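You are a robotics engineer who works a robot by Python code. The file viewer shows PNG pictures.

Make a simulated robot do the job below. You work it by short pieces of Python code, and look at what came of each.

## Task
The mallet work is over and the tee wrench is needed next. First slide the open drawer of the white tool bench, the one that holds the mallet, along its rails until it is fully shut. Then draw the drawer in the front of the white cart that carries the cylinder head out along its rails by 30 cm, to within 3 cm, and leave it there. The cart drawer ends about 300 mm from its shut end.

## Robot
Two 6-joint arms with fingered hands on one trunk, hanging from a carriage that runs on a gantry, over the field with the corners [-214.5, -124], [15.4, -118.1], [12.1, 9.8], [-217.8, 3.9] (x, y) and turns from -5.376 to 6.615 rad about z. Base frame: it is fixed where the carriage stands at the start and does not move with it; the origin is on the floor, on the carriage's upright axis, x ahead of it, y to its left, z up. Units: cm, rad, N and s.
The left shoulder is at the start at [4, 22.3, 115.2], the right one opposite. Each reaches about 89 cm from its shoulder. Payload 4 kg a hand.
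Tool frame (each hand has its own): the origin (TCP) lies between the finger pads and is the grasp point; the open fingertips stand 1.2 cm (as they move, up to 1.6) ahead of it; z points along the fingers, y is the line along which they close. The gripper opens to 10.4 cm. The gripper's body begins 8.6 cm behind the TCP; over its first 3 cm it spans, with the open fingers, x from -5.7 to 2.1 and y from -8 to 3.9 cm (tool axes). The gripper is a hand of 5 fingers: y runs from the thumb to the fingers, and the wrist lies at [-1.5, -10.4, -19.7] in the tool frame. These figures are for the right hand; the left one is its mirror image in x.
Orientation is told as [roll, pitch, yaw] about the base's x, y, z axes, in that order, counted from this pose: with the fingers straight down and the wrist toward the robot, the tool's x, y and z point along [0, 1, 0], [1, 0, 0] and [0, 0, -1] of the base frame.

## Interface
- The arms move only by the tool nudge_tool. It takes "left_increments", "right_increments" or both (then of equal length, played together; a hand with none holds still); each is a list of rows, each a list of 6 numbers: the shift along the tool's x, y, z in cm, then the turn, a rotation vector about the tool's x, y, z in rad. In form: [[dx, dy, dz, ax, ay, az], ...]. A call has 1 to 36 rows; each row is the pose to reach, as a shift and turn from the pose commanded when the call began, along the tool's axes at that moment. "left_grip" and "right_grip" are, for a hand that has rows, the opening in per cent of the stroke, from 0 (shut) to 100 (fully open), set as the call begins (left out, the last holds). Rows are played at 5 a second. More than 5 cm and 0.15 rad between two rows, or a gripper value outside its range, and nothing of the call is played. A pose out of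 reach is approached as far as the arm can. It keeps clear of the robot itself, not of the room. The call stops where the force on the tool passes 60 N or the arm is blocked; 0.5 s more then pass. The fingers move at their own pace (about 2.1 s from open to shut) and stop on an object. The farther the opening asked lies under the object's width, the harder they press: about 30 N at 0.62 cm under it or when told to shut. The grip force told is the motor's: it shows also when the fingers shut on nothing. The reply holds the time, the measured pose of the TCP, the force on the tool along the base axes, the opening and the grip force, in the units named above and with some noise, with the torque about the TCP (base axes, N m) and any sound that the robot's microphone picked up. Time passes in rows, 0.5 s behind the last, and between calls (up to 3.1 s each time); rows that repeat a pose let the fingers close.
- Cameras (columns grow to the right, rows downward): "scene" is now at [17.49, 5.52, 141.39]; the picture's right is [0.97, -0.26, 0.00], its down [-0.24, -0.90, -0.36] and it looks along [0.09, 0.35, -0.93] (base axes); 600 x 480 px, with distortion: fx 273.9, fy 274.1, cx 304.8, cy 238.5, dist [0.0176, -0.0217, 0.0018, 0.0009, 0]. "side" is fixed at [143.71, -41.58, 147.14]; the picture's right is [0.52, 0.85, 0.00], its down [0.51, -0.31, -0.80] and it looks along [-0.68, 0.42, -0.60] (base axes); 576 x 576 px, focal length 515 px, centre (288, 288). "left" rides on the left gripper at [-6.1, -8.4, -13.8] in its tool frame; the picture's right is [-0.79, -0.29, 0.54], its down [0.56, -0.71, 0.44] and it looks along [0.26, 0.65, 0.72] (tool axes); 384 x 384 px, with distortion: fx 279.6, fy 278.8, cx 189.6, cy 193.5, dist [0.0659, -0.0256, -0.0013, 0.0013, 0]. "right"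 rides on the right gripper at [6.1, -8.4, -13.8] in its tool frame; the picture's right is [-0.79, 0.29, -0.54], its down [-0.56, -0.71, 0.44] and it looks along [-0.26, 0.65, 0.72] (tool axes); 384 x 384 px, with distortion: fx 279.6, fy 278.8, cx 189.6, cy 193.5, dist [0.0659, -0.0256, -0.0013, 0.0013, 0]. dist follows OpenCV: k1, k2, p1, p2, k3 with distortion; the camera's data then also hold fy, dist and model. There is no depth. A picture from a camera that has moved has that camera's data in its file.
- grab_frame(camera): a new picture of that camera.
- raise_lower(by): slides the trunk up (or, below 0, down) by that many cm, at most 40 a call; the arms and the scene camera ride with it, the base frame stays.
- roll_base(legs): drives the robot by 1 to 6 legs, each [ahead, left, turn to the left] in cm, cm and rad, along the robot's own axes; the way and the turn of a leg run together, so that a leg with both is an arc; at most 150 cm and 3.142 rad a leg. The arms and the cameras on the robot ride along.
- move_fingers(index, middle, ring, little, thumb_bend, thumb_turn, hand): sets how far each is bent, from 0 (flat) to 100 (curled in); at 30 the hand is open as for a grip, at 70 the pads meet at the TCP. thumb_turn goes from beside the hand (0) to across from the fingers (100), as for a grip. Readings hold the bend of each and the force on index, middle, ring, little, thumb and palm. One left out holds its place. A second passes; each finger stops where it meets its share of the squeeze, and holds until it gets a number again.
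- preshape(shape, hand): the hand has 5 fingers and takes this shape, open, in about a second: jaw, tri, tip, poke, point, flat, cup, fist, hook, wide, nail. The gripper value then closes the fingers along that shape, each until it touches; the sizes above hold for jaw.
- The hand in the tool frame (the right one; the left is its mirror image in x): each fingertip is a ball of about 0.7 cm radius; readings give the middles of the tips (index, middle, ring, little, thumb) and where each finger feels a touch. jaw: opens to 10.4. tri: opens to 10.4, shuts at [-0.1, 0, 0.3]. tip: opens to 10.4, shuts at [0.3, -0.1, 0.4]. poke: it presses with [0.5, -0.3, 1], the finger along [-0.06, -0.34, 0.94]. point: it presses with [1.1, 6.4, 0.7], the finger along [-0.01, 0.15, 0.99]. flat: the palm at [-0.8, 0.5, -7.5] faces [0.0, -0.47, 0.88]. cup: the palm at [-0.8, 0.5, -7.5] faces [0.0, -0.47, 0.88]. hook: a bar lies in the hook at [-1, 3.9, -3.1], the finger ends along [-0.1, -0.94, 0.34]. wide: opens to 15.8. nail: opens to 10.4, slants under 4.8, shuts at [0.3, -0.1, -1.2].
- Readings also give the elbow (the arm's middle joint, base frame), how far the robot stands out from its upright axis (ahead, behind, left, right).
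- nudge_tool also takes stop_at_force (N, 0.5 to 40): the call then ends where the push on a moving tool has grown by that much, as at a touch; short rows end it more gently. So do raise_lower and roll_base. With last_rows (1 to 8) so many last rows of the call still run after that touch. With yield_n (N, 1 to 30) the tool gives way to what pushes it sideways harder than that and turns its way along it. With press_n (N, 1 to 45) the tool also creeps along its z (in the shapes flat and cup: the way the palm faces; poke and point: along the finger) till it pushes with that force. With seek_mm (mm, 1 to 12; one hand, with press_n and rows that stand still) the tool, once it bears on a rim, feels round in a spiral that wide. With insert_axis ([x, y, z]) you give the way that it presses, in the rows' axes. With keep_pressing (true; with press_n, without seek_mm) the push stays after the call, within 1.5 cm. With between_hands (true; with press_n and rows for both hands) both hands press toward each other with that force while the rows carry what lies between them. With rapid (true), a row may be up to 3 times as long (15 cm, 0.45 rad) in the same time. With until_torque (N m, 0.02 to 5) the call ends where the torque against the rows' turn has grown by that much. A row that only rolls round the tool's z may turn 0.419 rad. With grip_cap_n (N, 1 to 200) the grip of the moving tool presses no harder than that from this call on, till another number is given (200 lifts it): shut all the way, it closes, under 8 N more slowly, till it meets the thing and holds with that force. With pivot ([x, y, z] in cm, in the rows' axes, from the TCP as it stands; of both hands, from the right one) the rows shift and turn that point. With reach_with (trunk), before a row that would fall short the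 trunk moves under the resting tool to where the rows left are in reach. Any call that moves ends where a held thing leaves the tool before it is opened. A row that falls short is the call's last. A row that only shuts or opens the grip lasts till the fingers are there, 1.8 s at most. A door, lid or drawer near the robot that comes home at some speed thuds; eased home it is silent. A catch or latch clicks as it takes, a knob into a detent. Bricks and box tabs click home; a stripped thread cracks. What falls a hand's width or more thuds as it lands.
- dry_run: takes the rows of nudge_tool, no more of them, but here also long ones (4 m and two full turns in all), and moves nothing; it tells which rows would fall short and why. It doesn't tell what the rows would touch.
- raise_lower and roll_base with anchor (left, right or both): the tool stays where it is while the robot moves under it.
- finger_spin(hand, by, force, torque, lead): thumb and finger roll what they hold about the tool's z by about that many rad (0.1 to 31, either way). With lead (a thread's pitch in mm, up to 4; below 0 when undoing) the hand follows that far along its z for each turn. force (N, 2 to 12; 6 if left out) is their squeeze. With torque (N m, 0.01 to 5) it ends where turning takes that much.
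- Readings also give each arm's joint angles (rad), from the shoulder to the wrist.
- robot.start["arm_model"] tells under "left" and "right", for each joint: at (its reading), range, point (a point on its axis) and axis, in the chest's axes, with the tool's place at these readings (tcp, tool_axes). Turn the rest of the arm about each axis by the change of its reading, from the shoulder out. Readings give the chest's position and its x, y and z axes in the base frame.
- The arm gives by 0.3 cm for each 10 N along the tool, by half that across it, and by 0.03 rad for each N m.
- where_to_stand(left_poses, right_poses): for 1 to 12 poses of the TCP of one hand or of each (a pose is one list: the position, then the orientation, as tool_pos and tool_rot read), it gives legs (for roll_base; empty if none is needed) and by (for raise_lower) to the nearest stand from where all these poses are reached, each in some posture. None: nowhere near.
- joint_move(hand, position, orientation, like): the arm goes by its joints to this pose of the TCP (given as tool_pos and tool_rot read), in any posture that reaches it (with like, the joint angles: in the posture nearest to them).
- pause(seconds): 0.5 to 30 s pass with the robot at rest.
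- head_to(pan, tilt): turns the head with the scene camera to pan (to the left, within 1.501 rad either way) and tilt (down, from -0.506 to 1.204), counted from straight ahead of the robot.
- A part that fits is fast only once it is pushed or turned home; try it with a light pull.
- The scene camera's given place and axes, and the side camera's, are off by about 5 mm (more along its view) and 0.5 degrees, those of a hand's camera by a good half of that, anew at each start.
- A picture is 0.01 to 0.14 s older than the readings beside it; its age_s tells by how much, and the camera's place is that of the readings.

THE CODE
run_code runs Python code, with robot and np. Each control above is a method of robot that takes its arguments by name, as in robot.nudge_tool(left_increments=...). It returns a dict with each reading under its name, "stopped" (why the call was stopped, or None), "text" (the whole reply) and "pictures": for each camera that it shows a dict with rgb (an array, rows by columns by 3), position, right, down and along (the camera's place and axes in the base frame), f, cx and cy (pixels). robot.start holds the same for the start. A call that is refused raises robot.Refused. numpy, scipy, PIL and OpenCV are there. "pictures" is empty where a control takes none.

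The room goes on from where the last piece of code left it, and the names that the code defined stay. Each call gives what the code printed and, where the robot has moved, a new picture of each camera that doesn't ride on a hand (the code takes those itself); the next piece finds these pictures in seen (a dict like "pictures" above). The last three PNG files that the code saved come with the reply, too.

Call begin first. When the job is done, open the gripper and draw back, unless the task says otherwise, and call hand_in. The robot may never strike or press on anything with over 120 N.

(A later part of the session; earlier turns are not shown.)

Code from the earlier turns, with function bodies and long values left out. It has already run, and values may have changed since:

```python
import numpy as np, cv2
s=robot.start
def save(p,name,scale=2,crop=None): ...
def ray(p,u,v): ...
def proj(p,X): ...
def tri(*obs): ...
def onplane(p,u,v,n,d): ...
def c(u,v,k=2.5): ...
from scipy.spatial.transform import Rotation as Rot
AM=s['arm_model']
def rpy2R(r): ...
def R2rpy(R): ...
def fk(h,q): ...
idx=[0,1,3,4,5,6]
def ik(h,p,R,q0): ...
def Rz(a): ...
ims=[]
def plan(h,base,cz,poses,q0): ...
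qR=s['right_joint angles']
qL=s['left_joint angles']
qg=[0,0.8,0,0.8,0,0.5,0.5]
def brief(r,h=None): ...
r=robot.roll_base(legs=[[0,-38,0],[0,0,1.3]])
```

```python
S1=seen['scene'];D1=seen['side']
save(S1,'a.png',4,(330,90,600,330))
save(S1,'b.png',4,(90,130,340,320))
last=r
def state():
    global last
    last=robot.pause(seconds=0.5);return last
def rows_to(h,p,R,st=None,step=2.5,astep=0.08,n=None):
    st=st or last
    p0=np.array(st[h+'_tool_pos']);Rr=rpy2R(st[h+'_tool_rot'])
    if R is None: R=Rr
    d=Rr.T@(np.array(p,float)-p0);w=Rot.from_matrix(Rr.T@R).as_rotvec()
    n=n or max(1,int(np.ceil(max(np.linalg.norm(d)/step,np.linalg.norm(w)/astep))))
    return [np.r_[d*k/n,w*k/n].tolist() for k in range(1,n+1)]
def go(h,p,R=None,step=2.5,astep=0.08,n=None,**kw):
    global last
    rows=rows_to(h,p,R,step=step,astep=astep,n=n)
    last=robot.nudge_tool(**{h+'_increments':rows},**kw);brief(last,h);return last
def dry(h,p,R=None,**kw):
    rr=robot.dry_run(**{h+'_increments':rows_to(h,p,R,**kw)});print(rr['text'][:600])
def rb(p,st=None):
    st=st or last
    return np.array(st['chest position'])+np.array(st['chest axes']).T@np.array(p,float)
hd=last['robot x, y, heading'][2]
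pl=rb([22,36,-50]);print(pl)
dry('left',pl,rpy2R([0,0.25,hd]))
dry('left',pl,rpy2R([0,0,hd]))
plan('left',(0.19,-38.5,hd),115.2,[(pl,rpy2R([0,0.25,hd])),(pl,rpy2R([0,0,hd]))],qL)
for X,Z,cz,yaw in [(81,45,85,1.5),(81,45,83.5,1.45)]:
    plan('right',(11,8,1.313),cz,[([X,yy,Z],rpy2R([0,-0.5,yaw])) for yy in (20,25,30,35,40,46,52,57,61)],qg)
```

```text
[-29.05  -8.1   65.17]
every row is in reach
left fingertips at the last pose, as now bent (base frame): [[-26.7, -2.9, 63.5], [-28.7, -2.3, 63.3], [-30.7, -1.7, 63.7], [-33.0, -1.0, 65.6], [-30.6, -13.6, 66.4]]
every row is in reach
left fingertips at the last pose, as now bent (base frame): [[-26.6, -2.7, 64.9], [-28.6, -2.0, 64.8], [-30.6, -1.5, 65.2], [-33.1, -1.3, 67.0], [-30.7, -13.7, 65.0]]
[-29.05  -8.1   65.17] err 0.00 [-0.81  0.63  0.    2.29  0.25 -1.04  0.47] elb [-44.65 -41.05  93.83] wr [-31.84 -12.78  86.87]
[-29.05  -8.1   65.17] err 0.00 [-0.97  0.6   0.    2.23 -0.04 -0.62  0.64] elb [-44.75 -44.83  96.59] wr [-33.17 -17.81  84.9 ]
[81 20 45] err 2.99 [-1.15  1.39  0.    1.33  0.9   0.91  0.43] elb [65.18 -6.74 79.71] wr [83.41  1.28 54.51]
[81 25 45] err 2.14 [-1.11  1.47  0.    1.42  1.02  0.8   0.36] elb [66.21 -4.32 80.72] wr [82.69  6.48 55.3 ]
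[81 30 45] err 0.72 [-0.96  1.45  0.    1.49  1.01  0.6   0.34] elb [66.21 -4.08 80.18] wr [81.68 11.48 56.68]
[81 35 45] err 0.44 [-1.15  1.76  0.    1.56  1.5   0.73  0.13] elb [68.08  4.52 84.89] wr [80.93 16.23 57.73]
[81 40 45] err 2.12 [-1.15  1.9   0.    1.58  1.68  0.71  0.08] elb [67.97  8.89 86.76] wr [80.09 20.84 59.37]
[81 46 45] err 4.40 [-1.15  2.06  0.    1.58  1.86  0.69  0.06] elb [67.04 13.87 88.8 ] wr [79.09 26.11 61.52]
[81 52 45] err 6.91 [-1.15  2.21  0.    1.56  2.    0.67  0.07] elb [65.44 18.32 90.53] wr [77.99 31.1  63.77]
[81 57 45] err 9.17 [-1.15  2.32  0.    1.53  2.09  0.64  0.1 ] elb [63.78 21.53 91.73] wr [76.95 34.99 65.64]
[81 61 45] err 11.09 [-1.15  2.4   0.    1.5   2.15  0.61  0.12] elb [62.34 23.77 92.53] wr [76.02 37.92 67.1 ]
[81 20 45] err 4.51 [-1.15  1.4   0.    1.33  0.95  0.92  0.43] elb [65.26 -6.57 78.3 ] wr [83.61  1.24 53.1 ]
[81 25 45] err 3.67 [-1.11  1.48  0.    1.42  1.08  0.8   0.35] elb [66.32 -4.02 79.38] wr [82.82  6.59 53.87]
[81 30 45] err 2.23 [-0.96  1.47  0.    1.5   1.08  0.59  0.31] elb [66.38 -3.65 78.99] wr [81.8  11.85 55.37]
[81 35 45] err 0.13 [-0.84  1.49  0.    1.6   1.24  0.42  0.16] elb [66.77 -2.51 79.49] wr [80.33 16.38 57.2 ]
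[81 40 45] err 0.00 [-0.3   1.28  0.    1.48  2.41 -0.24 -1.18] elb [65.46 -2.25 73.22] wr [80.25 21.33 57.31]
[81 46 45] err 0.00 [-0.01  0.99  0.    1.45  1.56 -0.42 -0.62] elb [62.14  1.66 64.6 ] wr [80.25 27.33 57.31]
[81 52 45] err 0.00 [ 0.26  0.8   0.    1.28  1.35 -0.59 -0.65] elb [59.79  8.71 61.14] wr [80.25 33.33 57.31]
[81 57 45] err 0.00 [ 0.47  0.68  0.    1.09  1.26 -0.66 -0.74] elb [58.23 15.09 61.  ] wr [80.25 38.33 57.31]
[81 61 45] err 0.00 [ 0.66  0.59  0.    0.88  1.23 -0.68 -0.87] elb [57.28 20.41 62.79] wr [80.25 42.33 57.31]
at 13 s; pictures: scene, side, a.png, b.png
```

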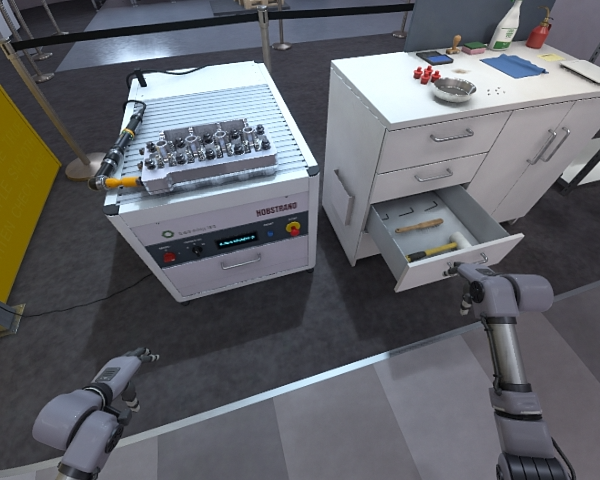

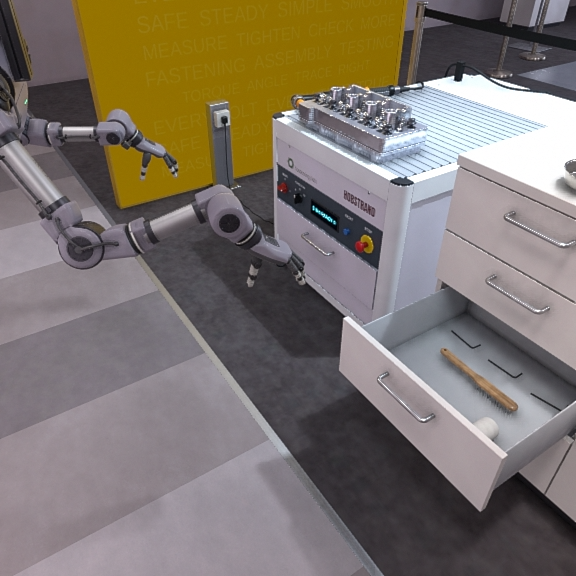

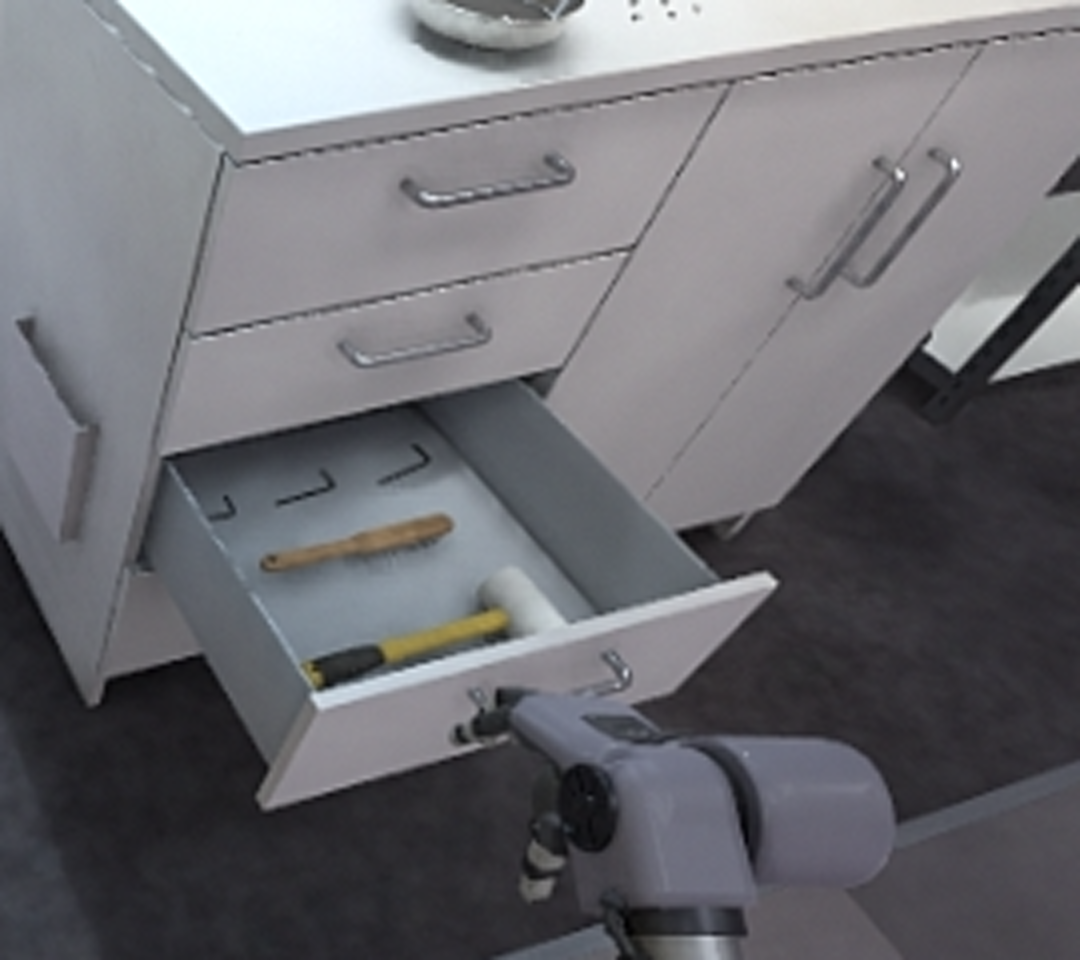

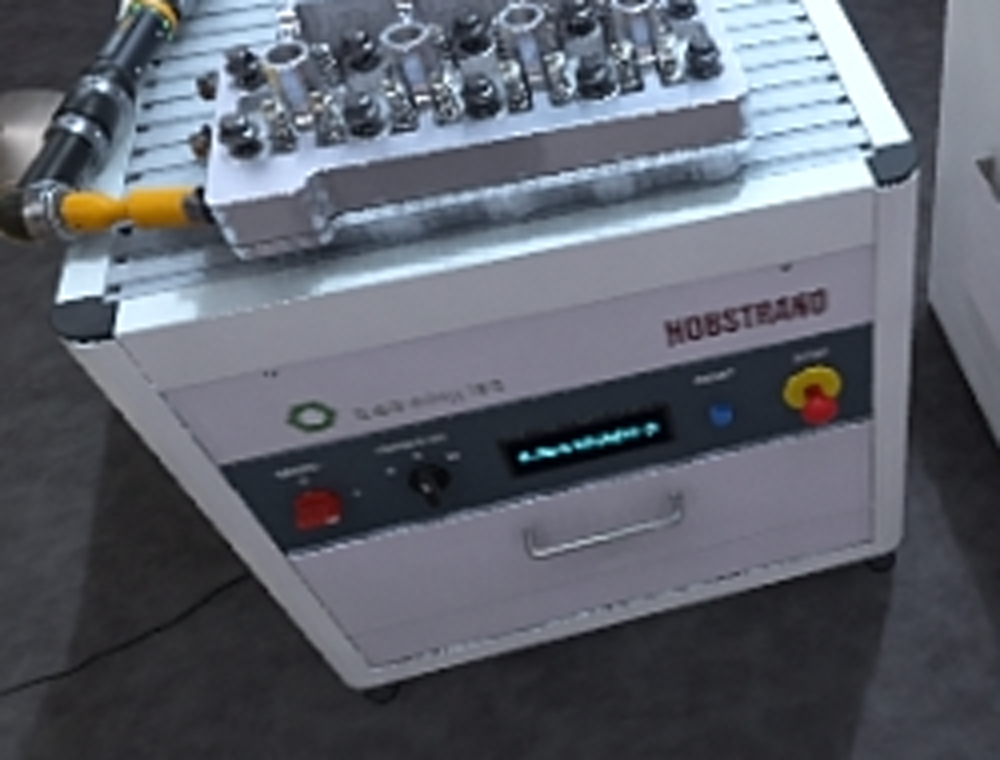

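```python
go('left',pl,rpy2R([0,0.25,hd]))
def path_quality(h,base,cz,poses,q0):
    x,y,hd=base;Rc=Rz(hd);c0=np.array([x,y,cz]);Q=[];E=[]
    for p,R in poses:
        q,e=ik(h,Rc.T@(np.array(p)-c0),Rc.T@R,q0);q0=q;Q.append(q);E.append(e)
        if e>.05: return None
    Q=np.array(Q);rg=np.array(AM[h]['range'])
    mar=np.minimum(Q-rg[:,0],rg[:,1]-Q)[:,idx].min()
    return mar,np.abs(np.diff(Q,axis=0)).max(),np.abs(Q[:,5]).min(),Q
res=[]
import itertools,time
t0=time.time()
for X,Z,y1 in [(81,46,61),(69,45,64)]:
  for hd_,cz,yaw,pit in itertools.product([0.9,1.1,1.3],[85,90,95],[1.3,1.6],[-0.2,-0.5]):
    R=rpy2R([0,pit,yaw])
    o=path_quality('right',(11,8,hd_),cz,[([X,yy,Z],R) for yy in np.linspace(y1,21,9)],[0.7,0.5,0,0.6,-1,0.6,1.3])
    if o: print(X,hd_,cz,yaw,pit,np.round(o[:3],2),o[3][0],o[3][-1])
print(time.time()-t0)
```

```text
t 14.5 stopped: None base [0.52, -38.63, 1.313] chest [0.16, -38.5, 115.18]
  left [-29.05, -8.05, 65.24] [0.001, 0.249, 1.31] F [0.0, -1.1, 0.8] T [-0.02, -0.04, 0.03] w 10.39 g 0.1 ff [0.0, 0.0, 0.0, 0.0, 0.0, 0.0] elb [-44.62, -41.03, 93.48] q [-0.801, 0.628, 0.0, 2.293, 0.25, -1.042, 0.463]
  + left joints allow a turn about the tool's z of [2.094, -1.92]
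69 0.9 85 1.3 -0.5 [0.01 0.79 0.31] [ 1.02 -0.06  0.    0.05 -1.42  0.31  1.23] [-0.35  0.86  0.    1.65 -1.18  0.34  1.89]
69 1.1 90 1.3 -0.2 [0.16 0.64 0.08] [ 0.96  0.19  0.    0.2  -2.31  0.47  2.21] [-0.71  1.21  0.    1.67 -1.15  0.08  2.23]
5.662787914276123
at 14 s; pictures: scene, side
```

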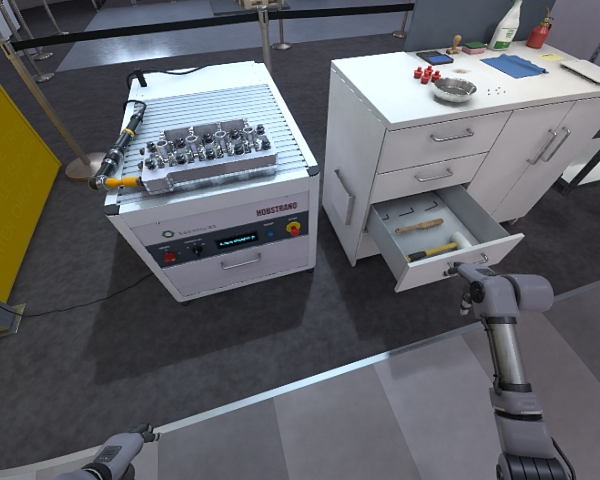

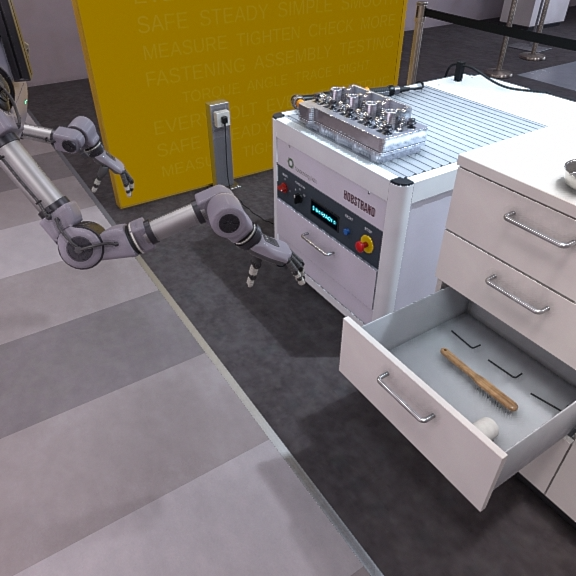

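```python
for X,Z,y1 in [(82,46,62)]:
  for hd_,cz,yaw,pit in itertools.product([1.1,1.313,1.5],[86,90],[1.1,1.3,1.5],[-0.25,-0.5]):
    R=rpy2R([0,pit,yaw])
    o=path_quality('right',(10.5,7.5,hd_),cz,[([X,yy,Z],R) for yy in np.linspace(y1,40,6)],[0.66,0.59,0,0.88,1.23,-0.68,-0.87])
    if o: print(X,hd_,cz,yaw,pit,np.round(o[:3],2),o[3][0],o[3][-1])
```

```text
82 1.313 86 1.1 -0.25 [0.62 0.33 0.56] [ 0.84  0.43  0.    0.65  0.44 -0.66 -0.21] [-0.16  0.99  0.    1.58  0.65 -0.56  0.43]
82 1.313 86 1.1 -0.5 [0.83 0.46 0.17] [ 0.64  0.45  0.    0.86  0.52 -0.41 -0.18] [-0.27  0.92  0.    1.48  0.08 -0.17  0.92]
82 1.313 86 1.3 -0.25 [0.31 0.54 0.52] [ 1.03  0.48  0.    0.35  0.81 -0.67 -0.75] [-0.14  1.06  0.    1.54  1.09 -0.52 -0.03]
82 1.313 86 1.3 -0.5 [0.72 0.27 0.13] [ 0.72  0.53  0.    0.76  1.07 -0.54 -0.77] [-0.28  1.07  0.    1.54  1.17 -0.13 -0.1 ]
82 1.313 90 1.1 -0.5 [0.63 0.33 0.15] [ 0.7   0.43  0.    0.67  0.71 -0.3  -0.42] [-0.19  0.81  0.    1.41  0.25 -0.15  0.62]
82 1.5 90 1.3 -0.5 [0.35 0.33 0.05] [ 0.43  0.75  0.    0.85  1.35 -0.4  -0.75] [-0.8   1.33  0.    1.5   1.63  0.4  -0.17]
at 14 s; pictures: none, as the robot has not moved
```

```python
for X,Z,y1 in [(69,43,65)]:
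  for hd_,cz,yaw,pit in itertools.product([1.313],[86,90],[1.3,1.45,1.6],[-0.2,-0.35,-0.5]):
    R=rpy2R([0,pit,yaw])
    o=path_quality('right',(8,4,hd_),cz,[([X,yy,Z],R) for yy in np.linspace(y1,40,6)],[0.66,0.59,0,0.88,1.23,-0.68,-0.87])
    if o: print(X,hd_,cz,yaw,pit,np.round(o[:3],2),o[3][0],o[3][-1])
```

```text
69 1.313 86 1.3 -0.2 [0.43 0.5  0.62] [ 0.95  0.27  0.    0.46  0.45 -0.62 -0.39] [-0.1   0.77  0.    1.73  0.63 -0.75  0.18]
69 1.313 86 1.3 -0.35 [0.67 0.35 0.51] [ 0.78  0.28  0.    0.71  0.52 -0.55 -0.39] [-0.19  0.77  0.    1.73  0.55 -0.51  0.25]
69 1.313 86 1.3 -0.5 [0.7  0.3  0.28] [ 0.69  0.3   0.    0.81  0.67 -0.42 -0.48] [-0.25  0.74  0.    1.69  0.42 -0.28  0.33]
69 1.313 86 1.45 -0.35 [0.54 0.43 0.48] [ 0.87  0.33  0.    0.57  0.83 -0.62 -0.76] [-0.18  0.85  0.    1.71  0.9  -0.48 -0.08]
69 1.313 86 1.45 -0.5 [0.67 0.36 0.27] [ 0.76  0.36  0.    0.7   1.05 -0.53 -0.9 ] [-0.24  0.85  0.    1.69  0.99 -0.27 -0.17]
69 1.313 90 1.3 -0.5 [0.51 0.42 0.24] [ 0.79  0.3   0.    0.54  1.01 -0.32 -0.88] [-0.2   0.66  0.    1.59  0.56 -0.24  0.1 ]
at 14 s; pictures: none, as the robot has not moved
```

```python
last=robot.preshape(shape='fist',hand='right')
Rp=rpy2R([0,-0.35,1.4])
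dry('right',[60.5,-2.5,72.2],Rp)
go('right',[60.5,-2.5,72.2],Rp)
last=robot.raise_lower(by=-29);brief(last)
print(last['right_fingertips'],last['right_bend'],last['stands out'])
```

```text
every row is in reach
right fingertips at the last pose, as now bent (base frame): [[59.4, -5.0, 76.9], [61.0, -5.3, 76.7], [62.5, -6.1, 77.0], [64.0, -6.6, 77.6], [58.5, -0.8, 74.9]]
t 17.6 stopped: None base [0.53, -38.63, 1.315] chest [0.18, -38.49, 115.18]
  right [60.22, -2.6, 72.15] [-0.005, -0.352, 1.405] F [0.3, 0.3, -0.2] T [-0.01, -0.01, -0.01] w 0.0 g 0.0 ff [0.1, 0.1, 0.1, 0.0, 0.1, 0.1] elb [46.59, -48.61, 91.38] q [-0.209, 0.817, 0.0, 1.74, 0.73, -0.483, 0.079]
  + right joints allow a turn about the tool's z of [2.793, -2.269]
t 21.7 stopped: None base [0.53, -38.63, 1.313] chest [0.2, -38.55, 86.38]
  left [-28.99, -8.04, 36.24] [-0.002, 0.249, 1.312] F [-0.1, 0.2, -0.2] T [0.03, -0.02, -0.01] w 10.39 g 0.0 ff [0.0, 0.1, 0.1, 0.0, 0.0, 0.0] elb [-44.09, -41.29, 64.4] q [-0.796, 0.621, 0.0, 2.286, 0.253, -1.042, 0.454]
  right [60.28, -2.78, 43.14] [-0.003, -0.35, 1.403] F [0.2, -0.3, 0.4] T [0.01, 0.01, 0.0] w 0.0 g 0.2 ff [0.0, 0.0, 0.1, 0.1, 0.0, 0.0] elb [46.64, -48.63, 62.82] q [-0.208, 0.813, 0.0, 1.737, 0.733, -0.483, 0.07]
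[[0.62, -0.57, -5.76], [-0.99, -0.57, -5.74], [-2.58, -0.95, -6.33], [-4.23, -1.08, -6.7], [2.08, 1.68, -1.91]] [100.0, 100.0, 100.0, 100.0, 86.0, 85.0] [52.0, 21.5, 50.0, 56.1]
at 22 s; pictures: scene, side
```

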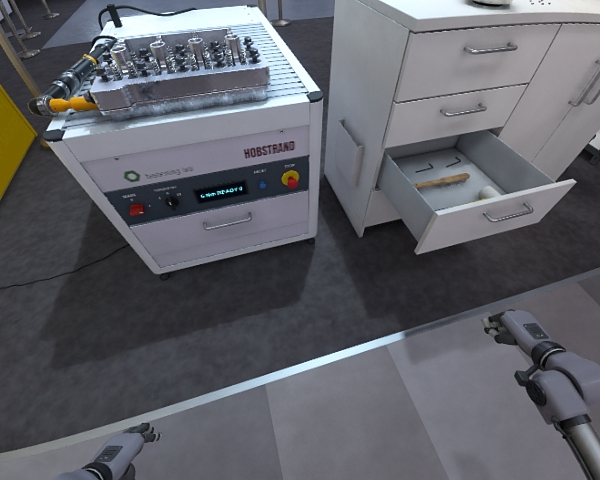

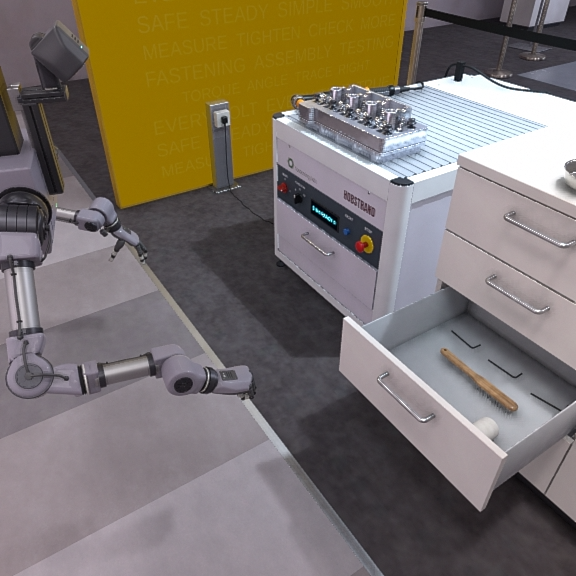

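```python
S2=seen['scene']
def drive(x,y,hd=None,**kw):
    global last
    x0,y0,h0=last['robot x, y, heading']
    d=Rz(-h0)@np.array([x-x0,y-y0,0])
    legs=[]
    if np.linalg.norm(d)>0.05: legs.append([float(d[0]),float(d[1]),0])
    if hd is not None: legs.append([0,0,float(hd-h0)])
    last=robot.roll_base(legs=legs,**kw);brief(last);return last
drive(8,-16)
def cam(n): return robot.grab_frame(camera=n)['pictures'][n]
save(cam('right'),'a.png',2)
```

```text
t 24.1 stopped: None base [7.8, -15.53, 1.316] chest [7.46, -16.13, 86.45]
  left [-21.77, 14.18, 36.22] [-0.001, 0.249, 1.314] F [-0.1, 0.7, 0.2] T [-0.01, 0.01, 0.0] w 10.39 g 0.1 ff [0.0, 0.0, 0.1, 0.0, 0.0, 0.1] elb [-37.07, -19.08, 64.42] q [-0.796, 0.62, 0.0, 2.286, 0.253, -1.042, 0.452]
  right [67.54, 19.98, 43.15] [-0.004, -0.349, 1.41] F [0.3, 0.0, 0.3] T [-0.02, -0.01, 0.01] w 0.0 g 0.0 ff [0.1, 0.0, 0.0, 0.0, 0.1, 0.0] elb [53.7, -25.65, 62.49] q [-0.208, 0.813, 0.0, 1.737, 0.733, -0.485, 0.068]
at 24 s; pictures: scene, side, a.png
```

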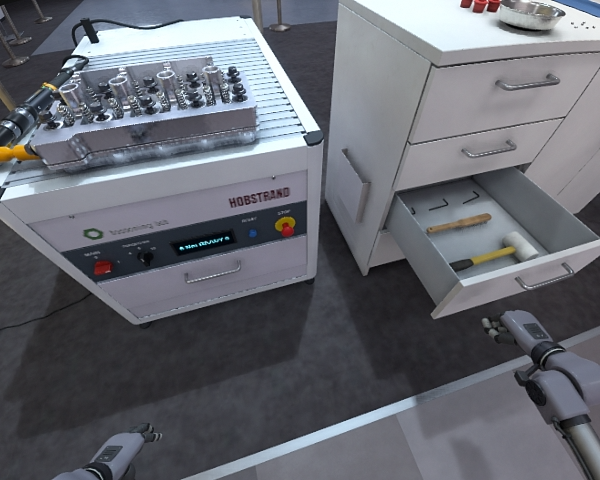

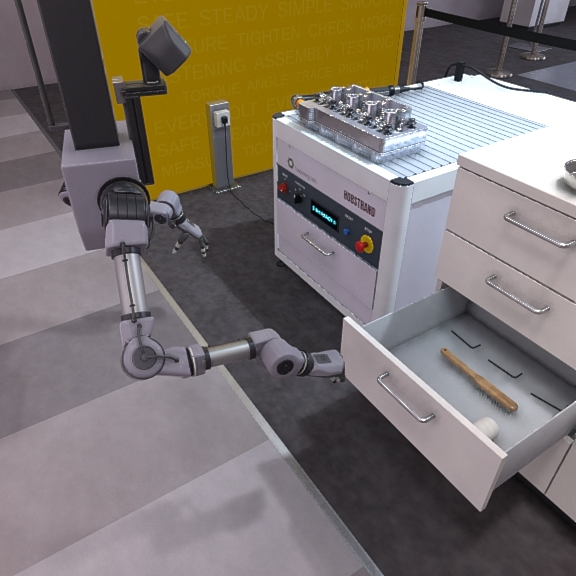

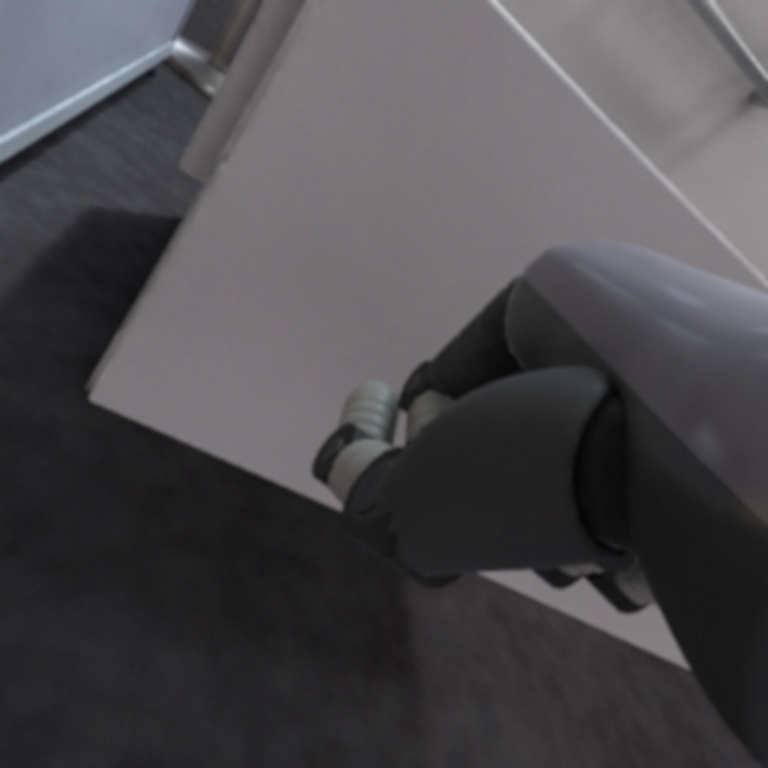

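```python
th=0.027;U=np.array([-np.sin(th),np.cos(th),0]);V=np.array([np.cos(th),np.sin(th),0]);Zv=np.array([0,0,1.])
def pos(h): return np.array(last[h+'_tool_pos'])
dry('right',pos('right')+24*U)
go('right',pos('right')+10*U,step=0.4,stop_at_force=3)
print(last['text'][:300])
```

```text
every row is in reach
right fingertips at the last pose, as now bent (base frame): [[65.8, 41.6, 48.2], [67.5, 41.2, 48.2], [69.0, 40.6, 48.7], [70.5, 40.0, 49.0], [65.1, 45.2, 45.5]]
t 28.0 stopped: stopped in row 17 (right hand): the force on the tool changed by as much as was asked; the commanded pose now lies on the row's line, as far along as the tool got base [7.8, -15.52, 1.316] chest [7.48, -16.09, 86.45]
  right [67.47, 26.14, 43.06] [-0.004, -0.349, 1.41] F [0.6, 1.1, -0.9] T [0.0, 0.03, 0.0] w 0.0 g 0.1 ff [0.1, 0.0, 0.1, 0.0, 0.0, 0.0] elb [50.96, -18.49, 58.94] q [0.04, 0.641, 0.0, 1.604, 0.735, -0.646, -0.115]
  + right joints allow a turn about the tool's z of [3.316, -2.443]
  + stopped in row 17 (right hand) the force on the tool changed by as much as was asked; the commanded pose now lies on the row's line, as far along as the tool got
time: 28.0
left_tool_pos: [-21.75, 14.22, 36.21]
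left_tool_rot: [-0.001, 0.249, 1.314]
left_contact_force: [-0.3, 0.0, 0.3]
left_wrist_torque: [0.02, 0.01, 0.01]
left_width: 10.39
left_grasp_force: 0.1
left_shape: jaw
left_bend: [30.0, 30.0, 30.0, 30.0, 30.0, 98.0]
left_finger forces: [0.1, 0.0, 0.0
at 28 s; pictures: scene, side
```

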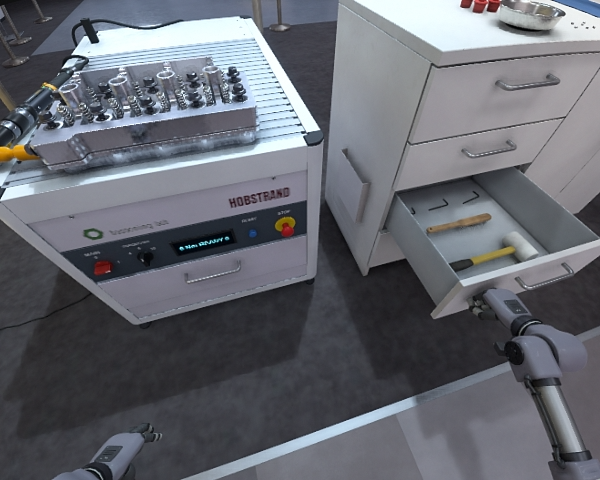

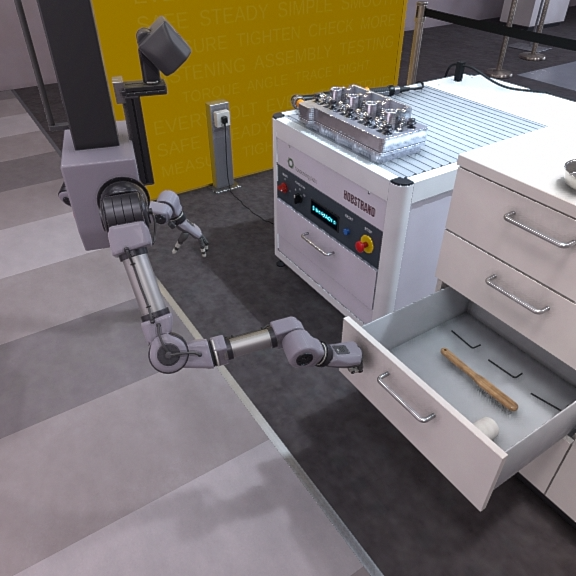

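```python
ptouch=pos('right')
go('right',pos('right')+17*U,step=0.5,stop_at_force=25)
```

```text
t 35.5 stopped: None base [7.8, -15.52, 1.316] chest [7.47, -16.13, 86.45]
  right [67.02, 42.93, 43.03] [-0.005, -0.35, 1.412] F [-0.8, -2.0, -0.5] T [0.06, 0.0, 0.05] w 0.0 g 0.0 ff [0.1, 0.0, 0.1, 0.1, 2.5, 0.0] elb [46.43, 1.23, 62.55] q [0.667, 0.323, 0.0, 0.904, 0.649, -0.658, -0.485]
  + right_touch [None, None, None, None, [2.51, 2.43, -1.22]]
  + right joints allow a turn about the tool's z of [1.571, -0.349]
at 35 s; pictures: scene, side
```

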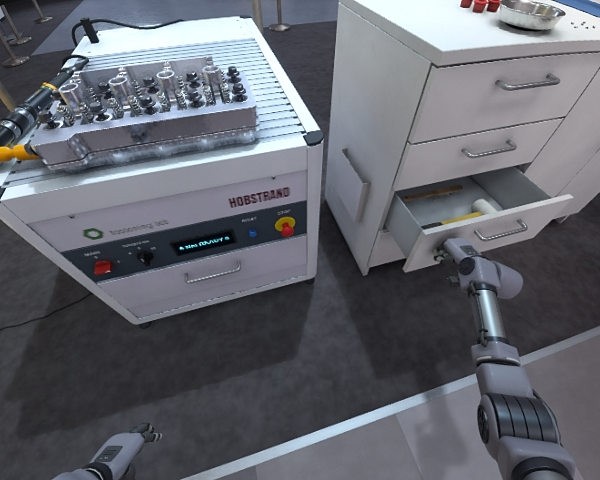

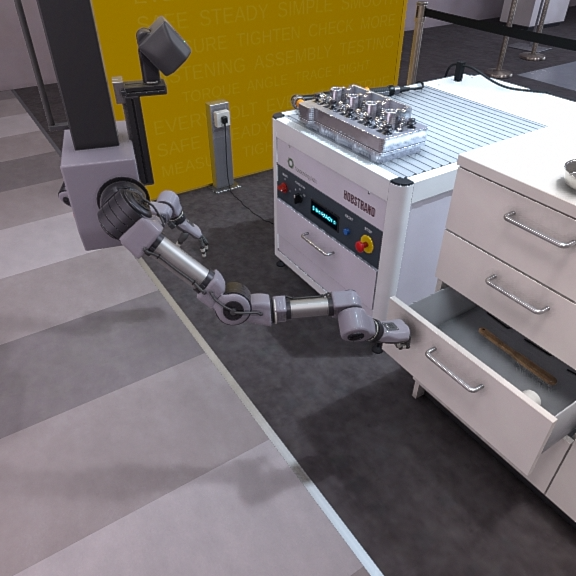

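```python
pmid=pos('right')
go('right',pos('right')-24*U,step=2)
drive(7.8,4.5)
dry('right',ptouch+37*U)
```

```text
t 39.0 stopped: None base [7.8, -15.52, 1.316] chest [7.48, -16.1, 86.47]
  right [67.45, 19.0, 43.19] [-0.003, -0.35, 1.407] F [0.2, -0.2, -0.1] T [0.0, 0.0, -0.01] w 0.0 g 0.1 ff [0.0, 0.0, 0.1, 0.0, 0.0, 0.0] elb [54.11, -26.73, 63.46] q [-0.251, 0.843, 0.0, 1.754, 0.717, -0.45, 0.113]
  + right joints allow a turn about the tool's z of [2.793, -2.269]
t 41.2 stopped: None base [7.93, 4.03, 1.316] chest [7.55, 4.38, 86.47]
  left [-21.71, 34.68, 36.24] [0.001, 0.25, 1.314] F [0.2, 0.8, 0.3] T [0.01, 0.01, 0.0] w 10.39 g 0.0 ff [0.0, 0.0, 0.0, 0.1, 0.0, 0.0] elb [-36.83, 1.51, 64.57] q [-0.796, 0.62, 0.0, 2.286, 0.253, -1.042, 0.452]
  right [67.52, 39.48, 43.06] [-0.005, -0.35, 1.407] F [-0.4, -0.3, -0.6] T [0.0, 0.0, 0.02] w 0.0 g 0.1 ff [0.0, 0.1, 0.0, 0.0, 0.0, 0.1] elb [54.4, -6.51, 63.47] q [-0.251, 0.843, 0.0, 1.754, 0.717, -0.45, 0.113]
every row is in reach
right fingertips at the last pose, as now bent (base frame): [[65.3, 61.0, 48.4], [66.9, 60.5, 48.3], [68.5, 59.9, 48.8], [70.0, 59.3, 49.1], [64.6, 64.5, 45.6]]
at 41 s; pictures: scene, side
```

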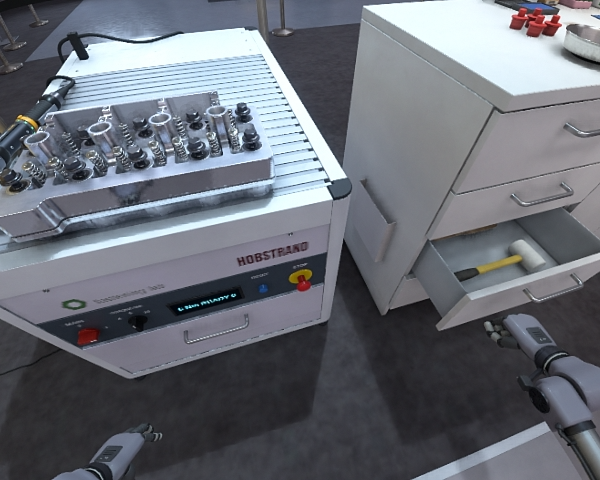

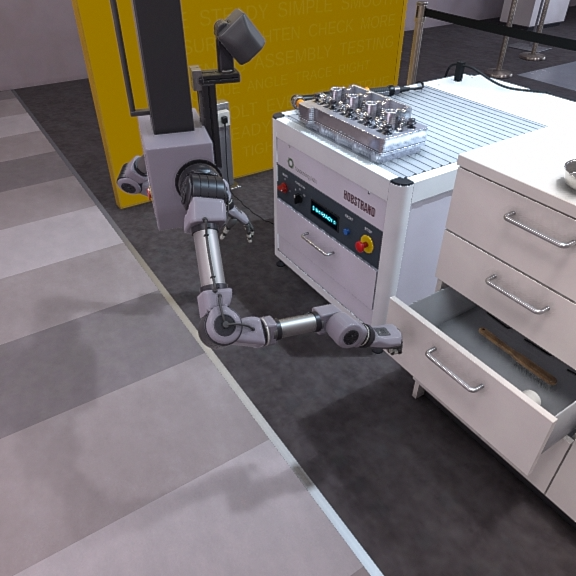

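```python
robot.head_to(pan=-0.55,tilt=0.85)
go('right',ptouch+24*U,step=0.45,stop_at_force=20)
if not last['stopped']: go('right',ptouch+32*U,step=0.45,stop_at_force=15)
```

```text
t 47.9 stopped: None base [7.93, 4.04, 1.316] chest [7.6, 4.48, 86.45]
  right [66.85, 49.99, 43.1] [-0.003, -0.35, 1.409] F [0.6, -2.8, -0.4] T [0.03, 0.0, 0.05] w 0.0 g 0.0 ff [0.0, 0.0, 0.0, 0.0, 2.5, 0.0] elb [49.71, 5.88, 57.9] q [0.164, 0.55, 0.0, 1.517, 0.695, -0.702, -0.182]
  + right_touch [None, None, None, None, [2.5, 2.42, -1.33]]
  + right joints allow a turn about the tool's z of [3.142, -1.745]
t 52.2 stopped: None base [7.93, 4.05, 1.316] chest [7.59, 4.5, 86.45]
  right [66.61, 58.1, 43.06] [-0.004, -0.352, 1.41] F [1.5, -2.9, 0.6] T [0.05, 0.0, 0.03] w 0.0 g 0.1 ff [0.1, 0.0, 0.0, 0.0, 2.6, 0.0] elb [47.19, 15.27, 59.07] q [0.443, 0.393, 0.0, 1.218, 0.639, -0.723, -0.34]
  + right_touch [None, None, None, None, [2.57, 2.45, -1.42]]
  + right joints allow a turn about the tool's z of [2.094, -0.873]
at 52 s; pictures: scene, side
```

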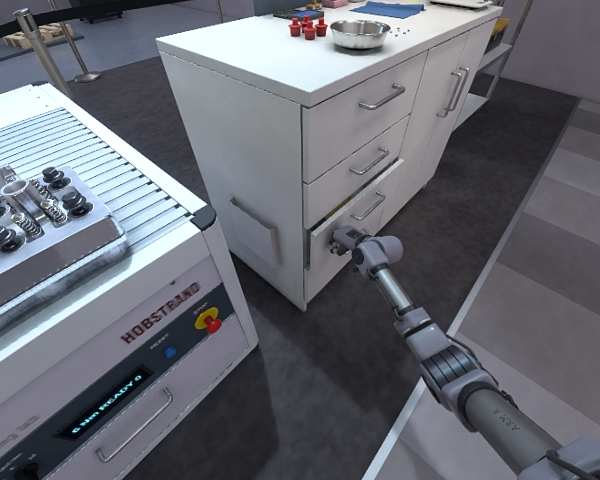

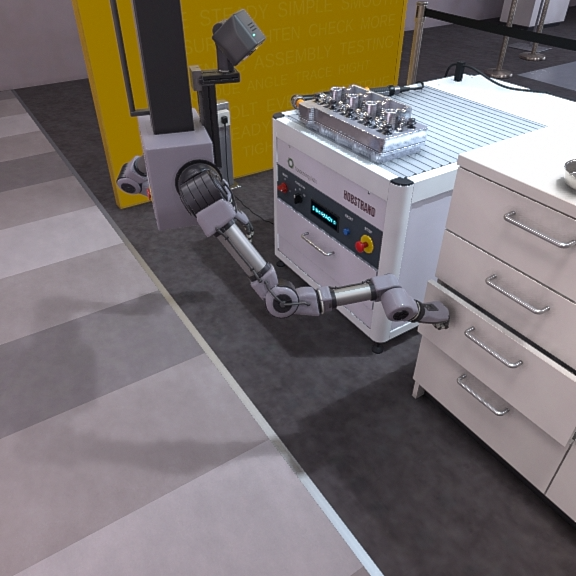

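```python
go('right',ptouch+37.5*U,step=0.17,stop_at_force=12)
print((pos('right')-ptouch)@U)
print([l for l in last['text'].split('\n') if 'sound' in l or 'hear' in l])
```

```text
t 57.2 stopped: stopped in row 22 (right hand): the force on the tool changed by as much as was asked; the commanded pose now lies on the row's line, as far along as the tool got base [7.93, 4.04, 1.316] chest [7.62, 4.19, 86.33]
  right [66.66, 61.1, 42.99] [-0.004, -0.353, 1.418] F [-0.3, -8.1, 2.3] T [0.14, 0.04, 0.15] w 0.0 g 0.0 ff [0.0, 0.1, 0.0, 0.0, 7.5, 0.0] elb [46.33, 19.08, 60.71] q [0.56, 0.351, 0.0, 1.066, 0.646, -0.698, -0.421]
  + right_touch [None, None, None, None, [2.54, 2.33, -1.2]]
  + right joints allow a turn about the tool's z of [1.92, -0.698]
  + heard click
  + stopped in row 22 (right hand) the force on the tool changed by as much as was asked; the commanded pose now lies on the row's line, as far along as the tool got
34.96912519700543
['heard: click']
at 57 s; pictures: scene, side
```

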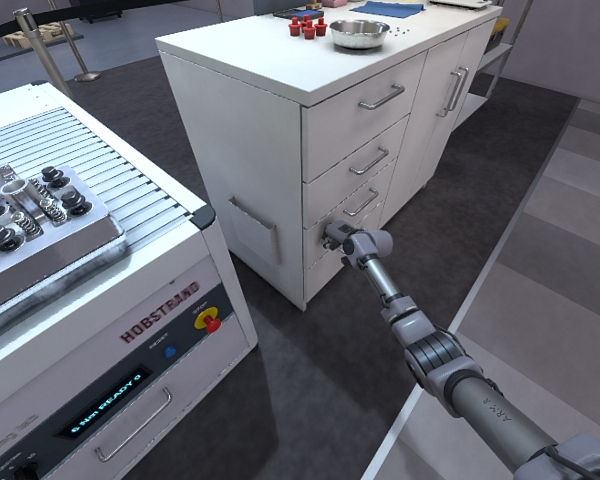

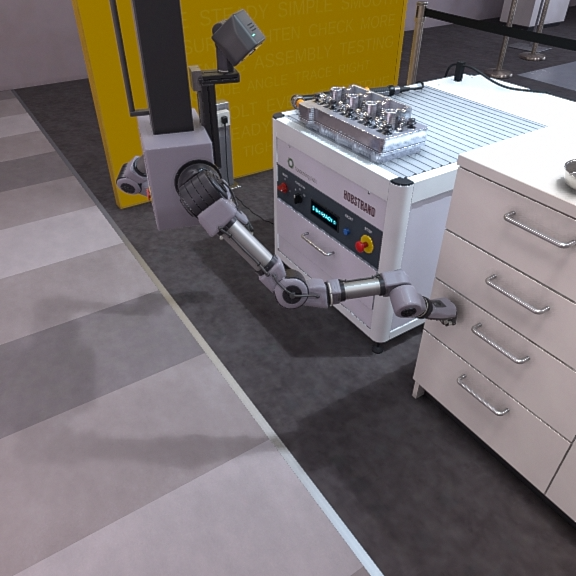

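```python
go('right',pos('right')-3*U,step=0.5)
go('right',pos('right')-18*U,step=2)
state()
Sx=cam('scene');Dx=cam('side')
save(Sx,'a.png',5,(270,90,450,320))
save(Dx,'b.png',4,(390,190,576,500))
```

```text
t 58.9 stopped: None base [7.93, 4.04, 1.316] chest [7.58, 4.43, 86.37]
  right [66.54, 58.68, 43.06] [-0.003, -0.351, 1.414] F [0.6, -0.5, -0.7] T [0.0, -0.01, 0.0] w 0.0 g 0.0 ff [0.0, 0.0, 0.0, 0.0, 0.0, 0.0] elb [47.0, 15.87, 58.89] q [0.457, 0.387, 0.0, 1.204, 0.641, -0.723, -0.353]
  + right joints allow a turn about the tool's z of [2.094, -0.873]
t 61.2 stopped: None base [7.93, 4.04, 1.316] chest [7.57, 4.44, 86.36]
  right [67.09, 40.64, 43.17] [-0.003, -0.352, 1.414] F [0.1, 1.0, 0.1] T [0.0, 0.02, 0.01] w 0.0 g 0.1 ff [0.1, 0.0, 0.0, 0.1, 0.1, 0.0] elb [53.54, -5.41, 62.49] q [-0.209, 0.806, 0.0, 1.747, 0.723, -0.487, 0.072]
  + right joints allow a turn about the tool's z of [2.793, -2.269]
at 62 s; pictures: scene, side, a.png, b.png
```

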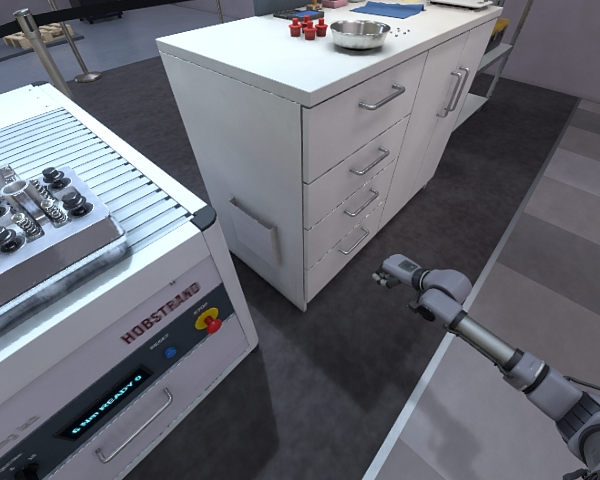

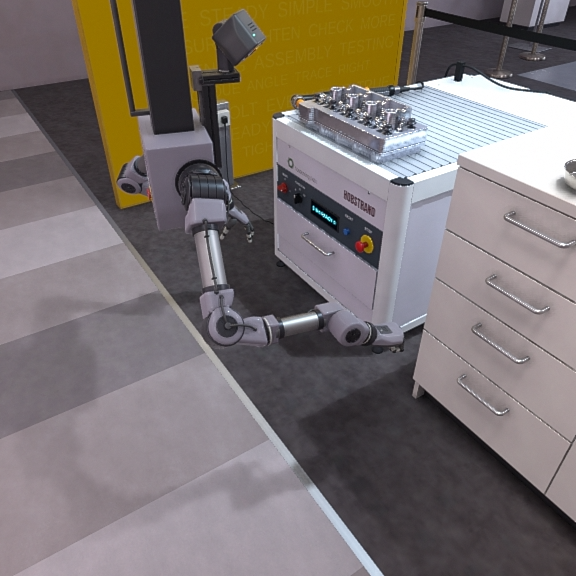

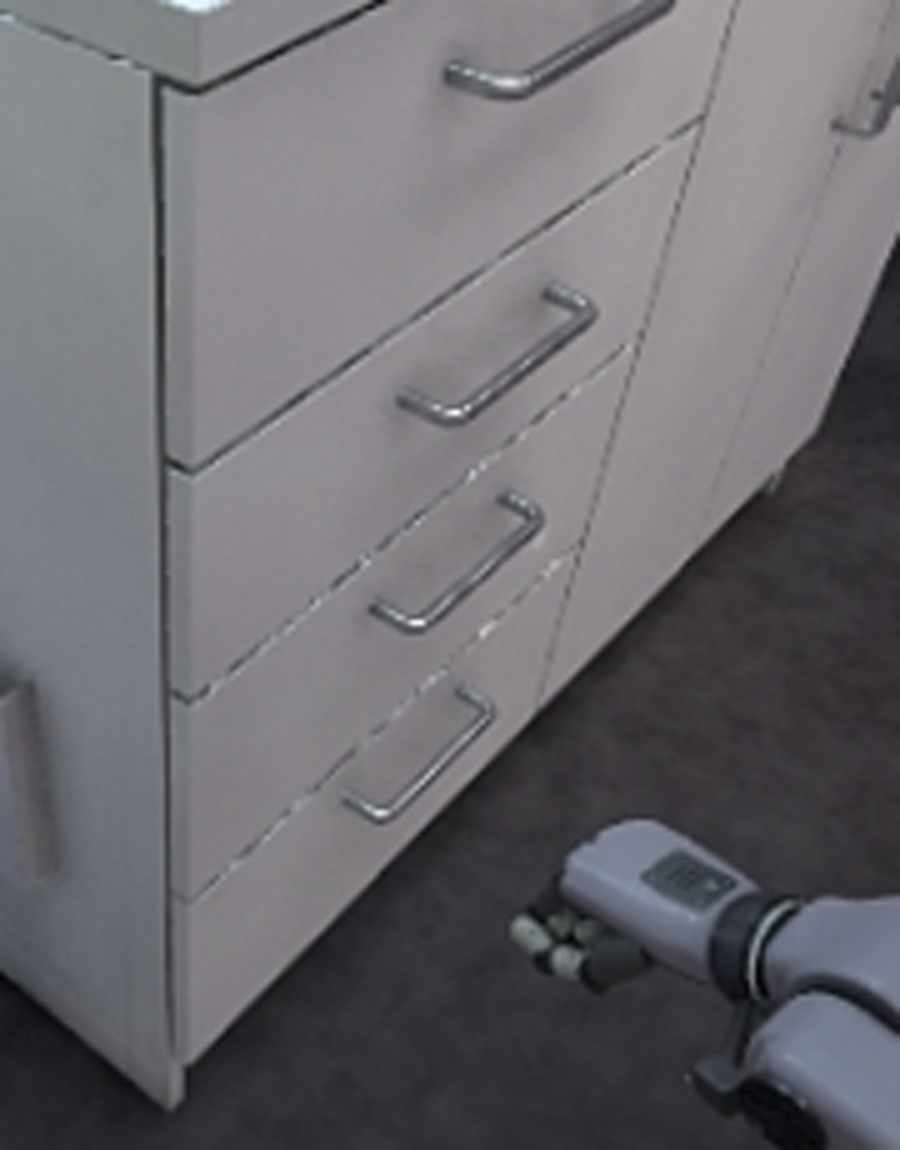

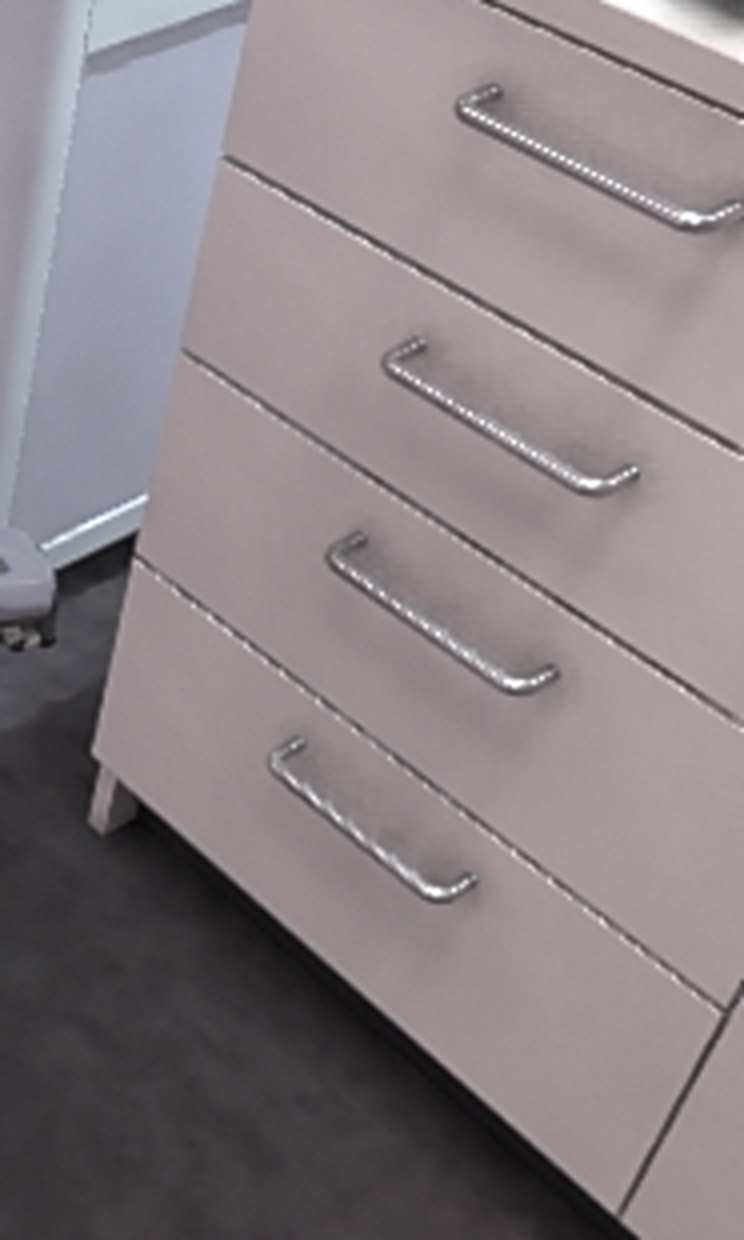

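```python
last=robot.head_to(pan=0.3,tilt=1.0)
S3=cam('scene');D3=cam('side');L3=cam('left')
save(S3,'a.png',4,(150,120,450,330))
save(D3,'b.png',8,(265,180,405,350))
save(S2,'c.png',6,(120,170,330,290))
print(proj(S3,[[4,62,33.7],[-13.4,61.8,33.2]]))
```

```text
[[287.01 282.24]
 [232.47 281.16]]
at 63 s; pictures: scene, side, a.png, b.png, c.png
```

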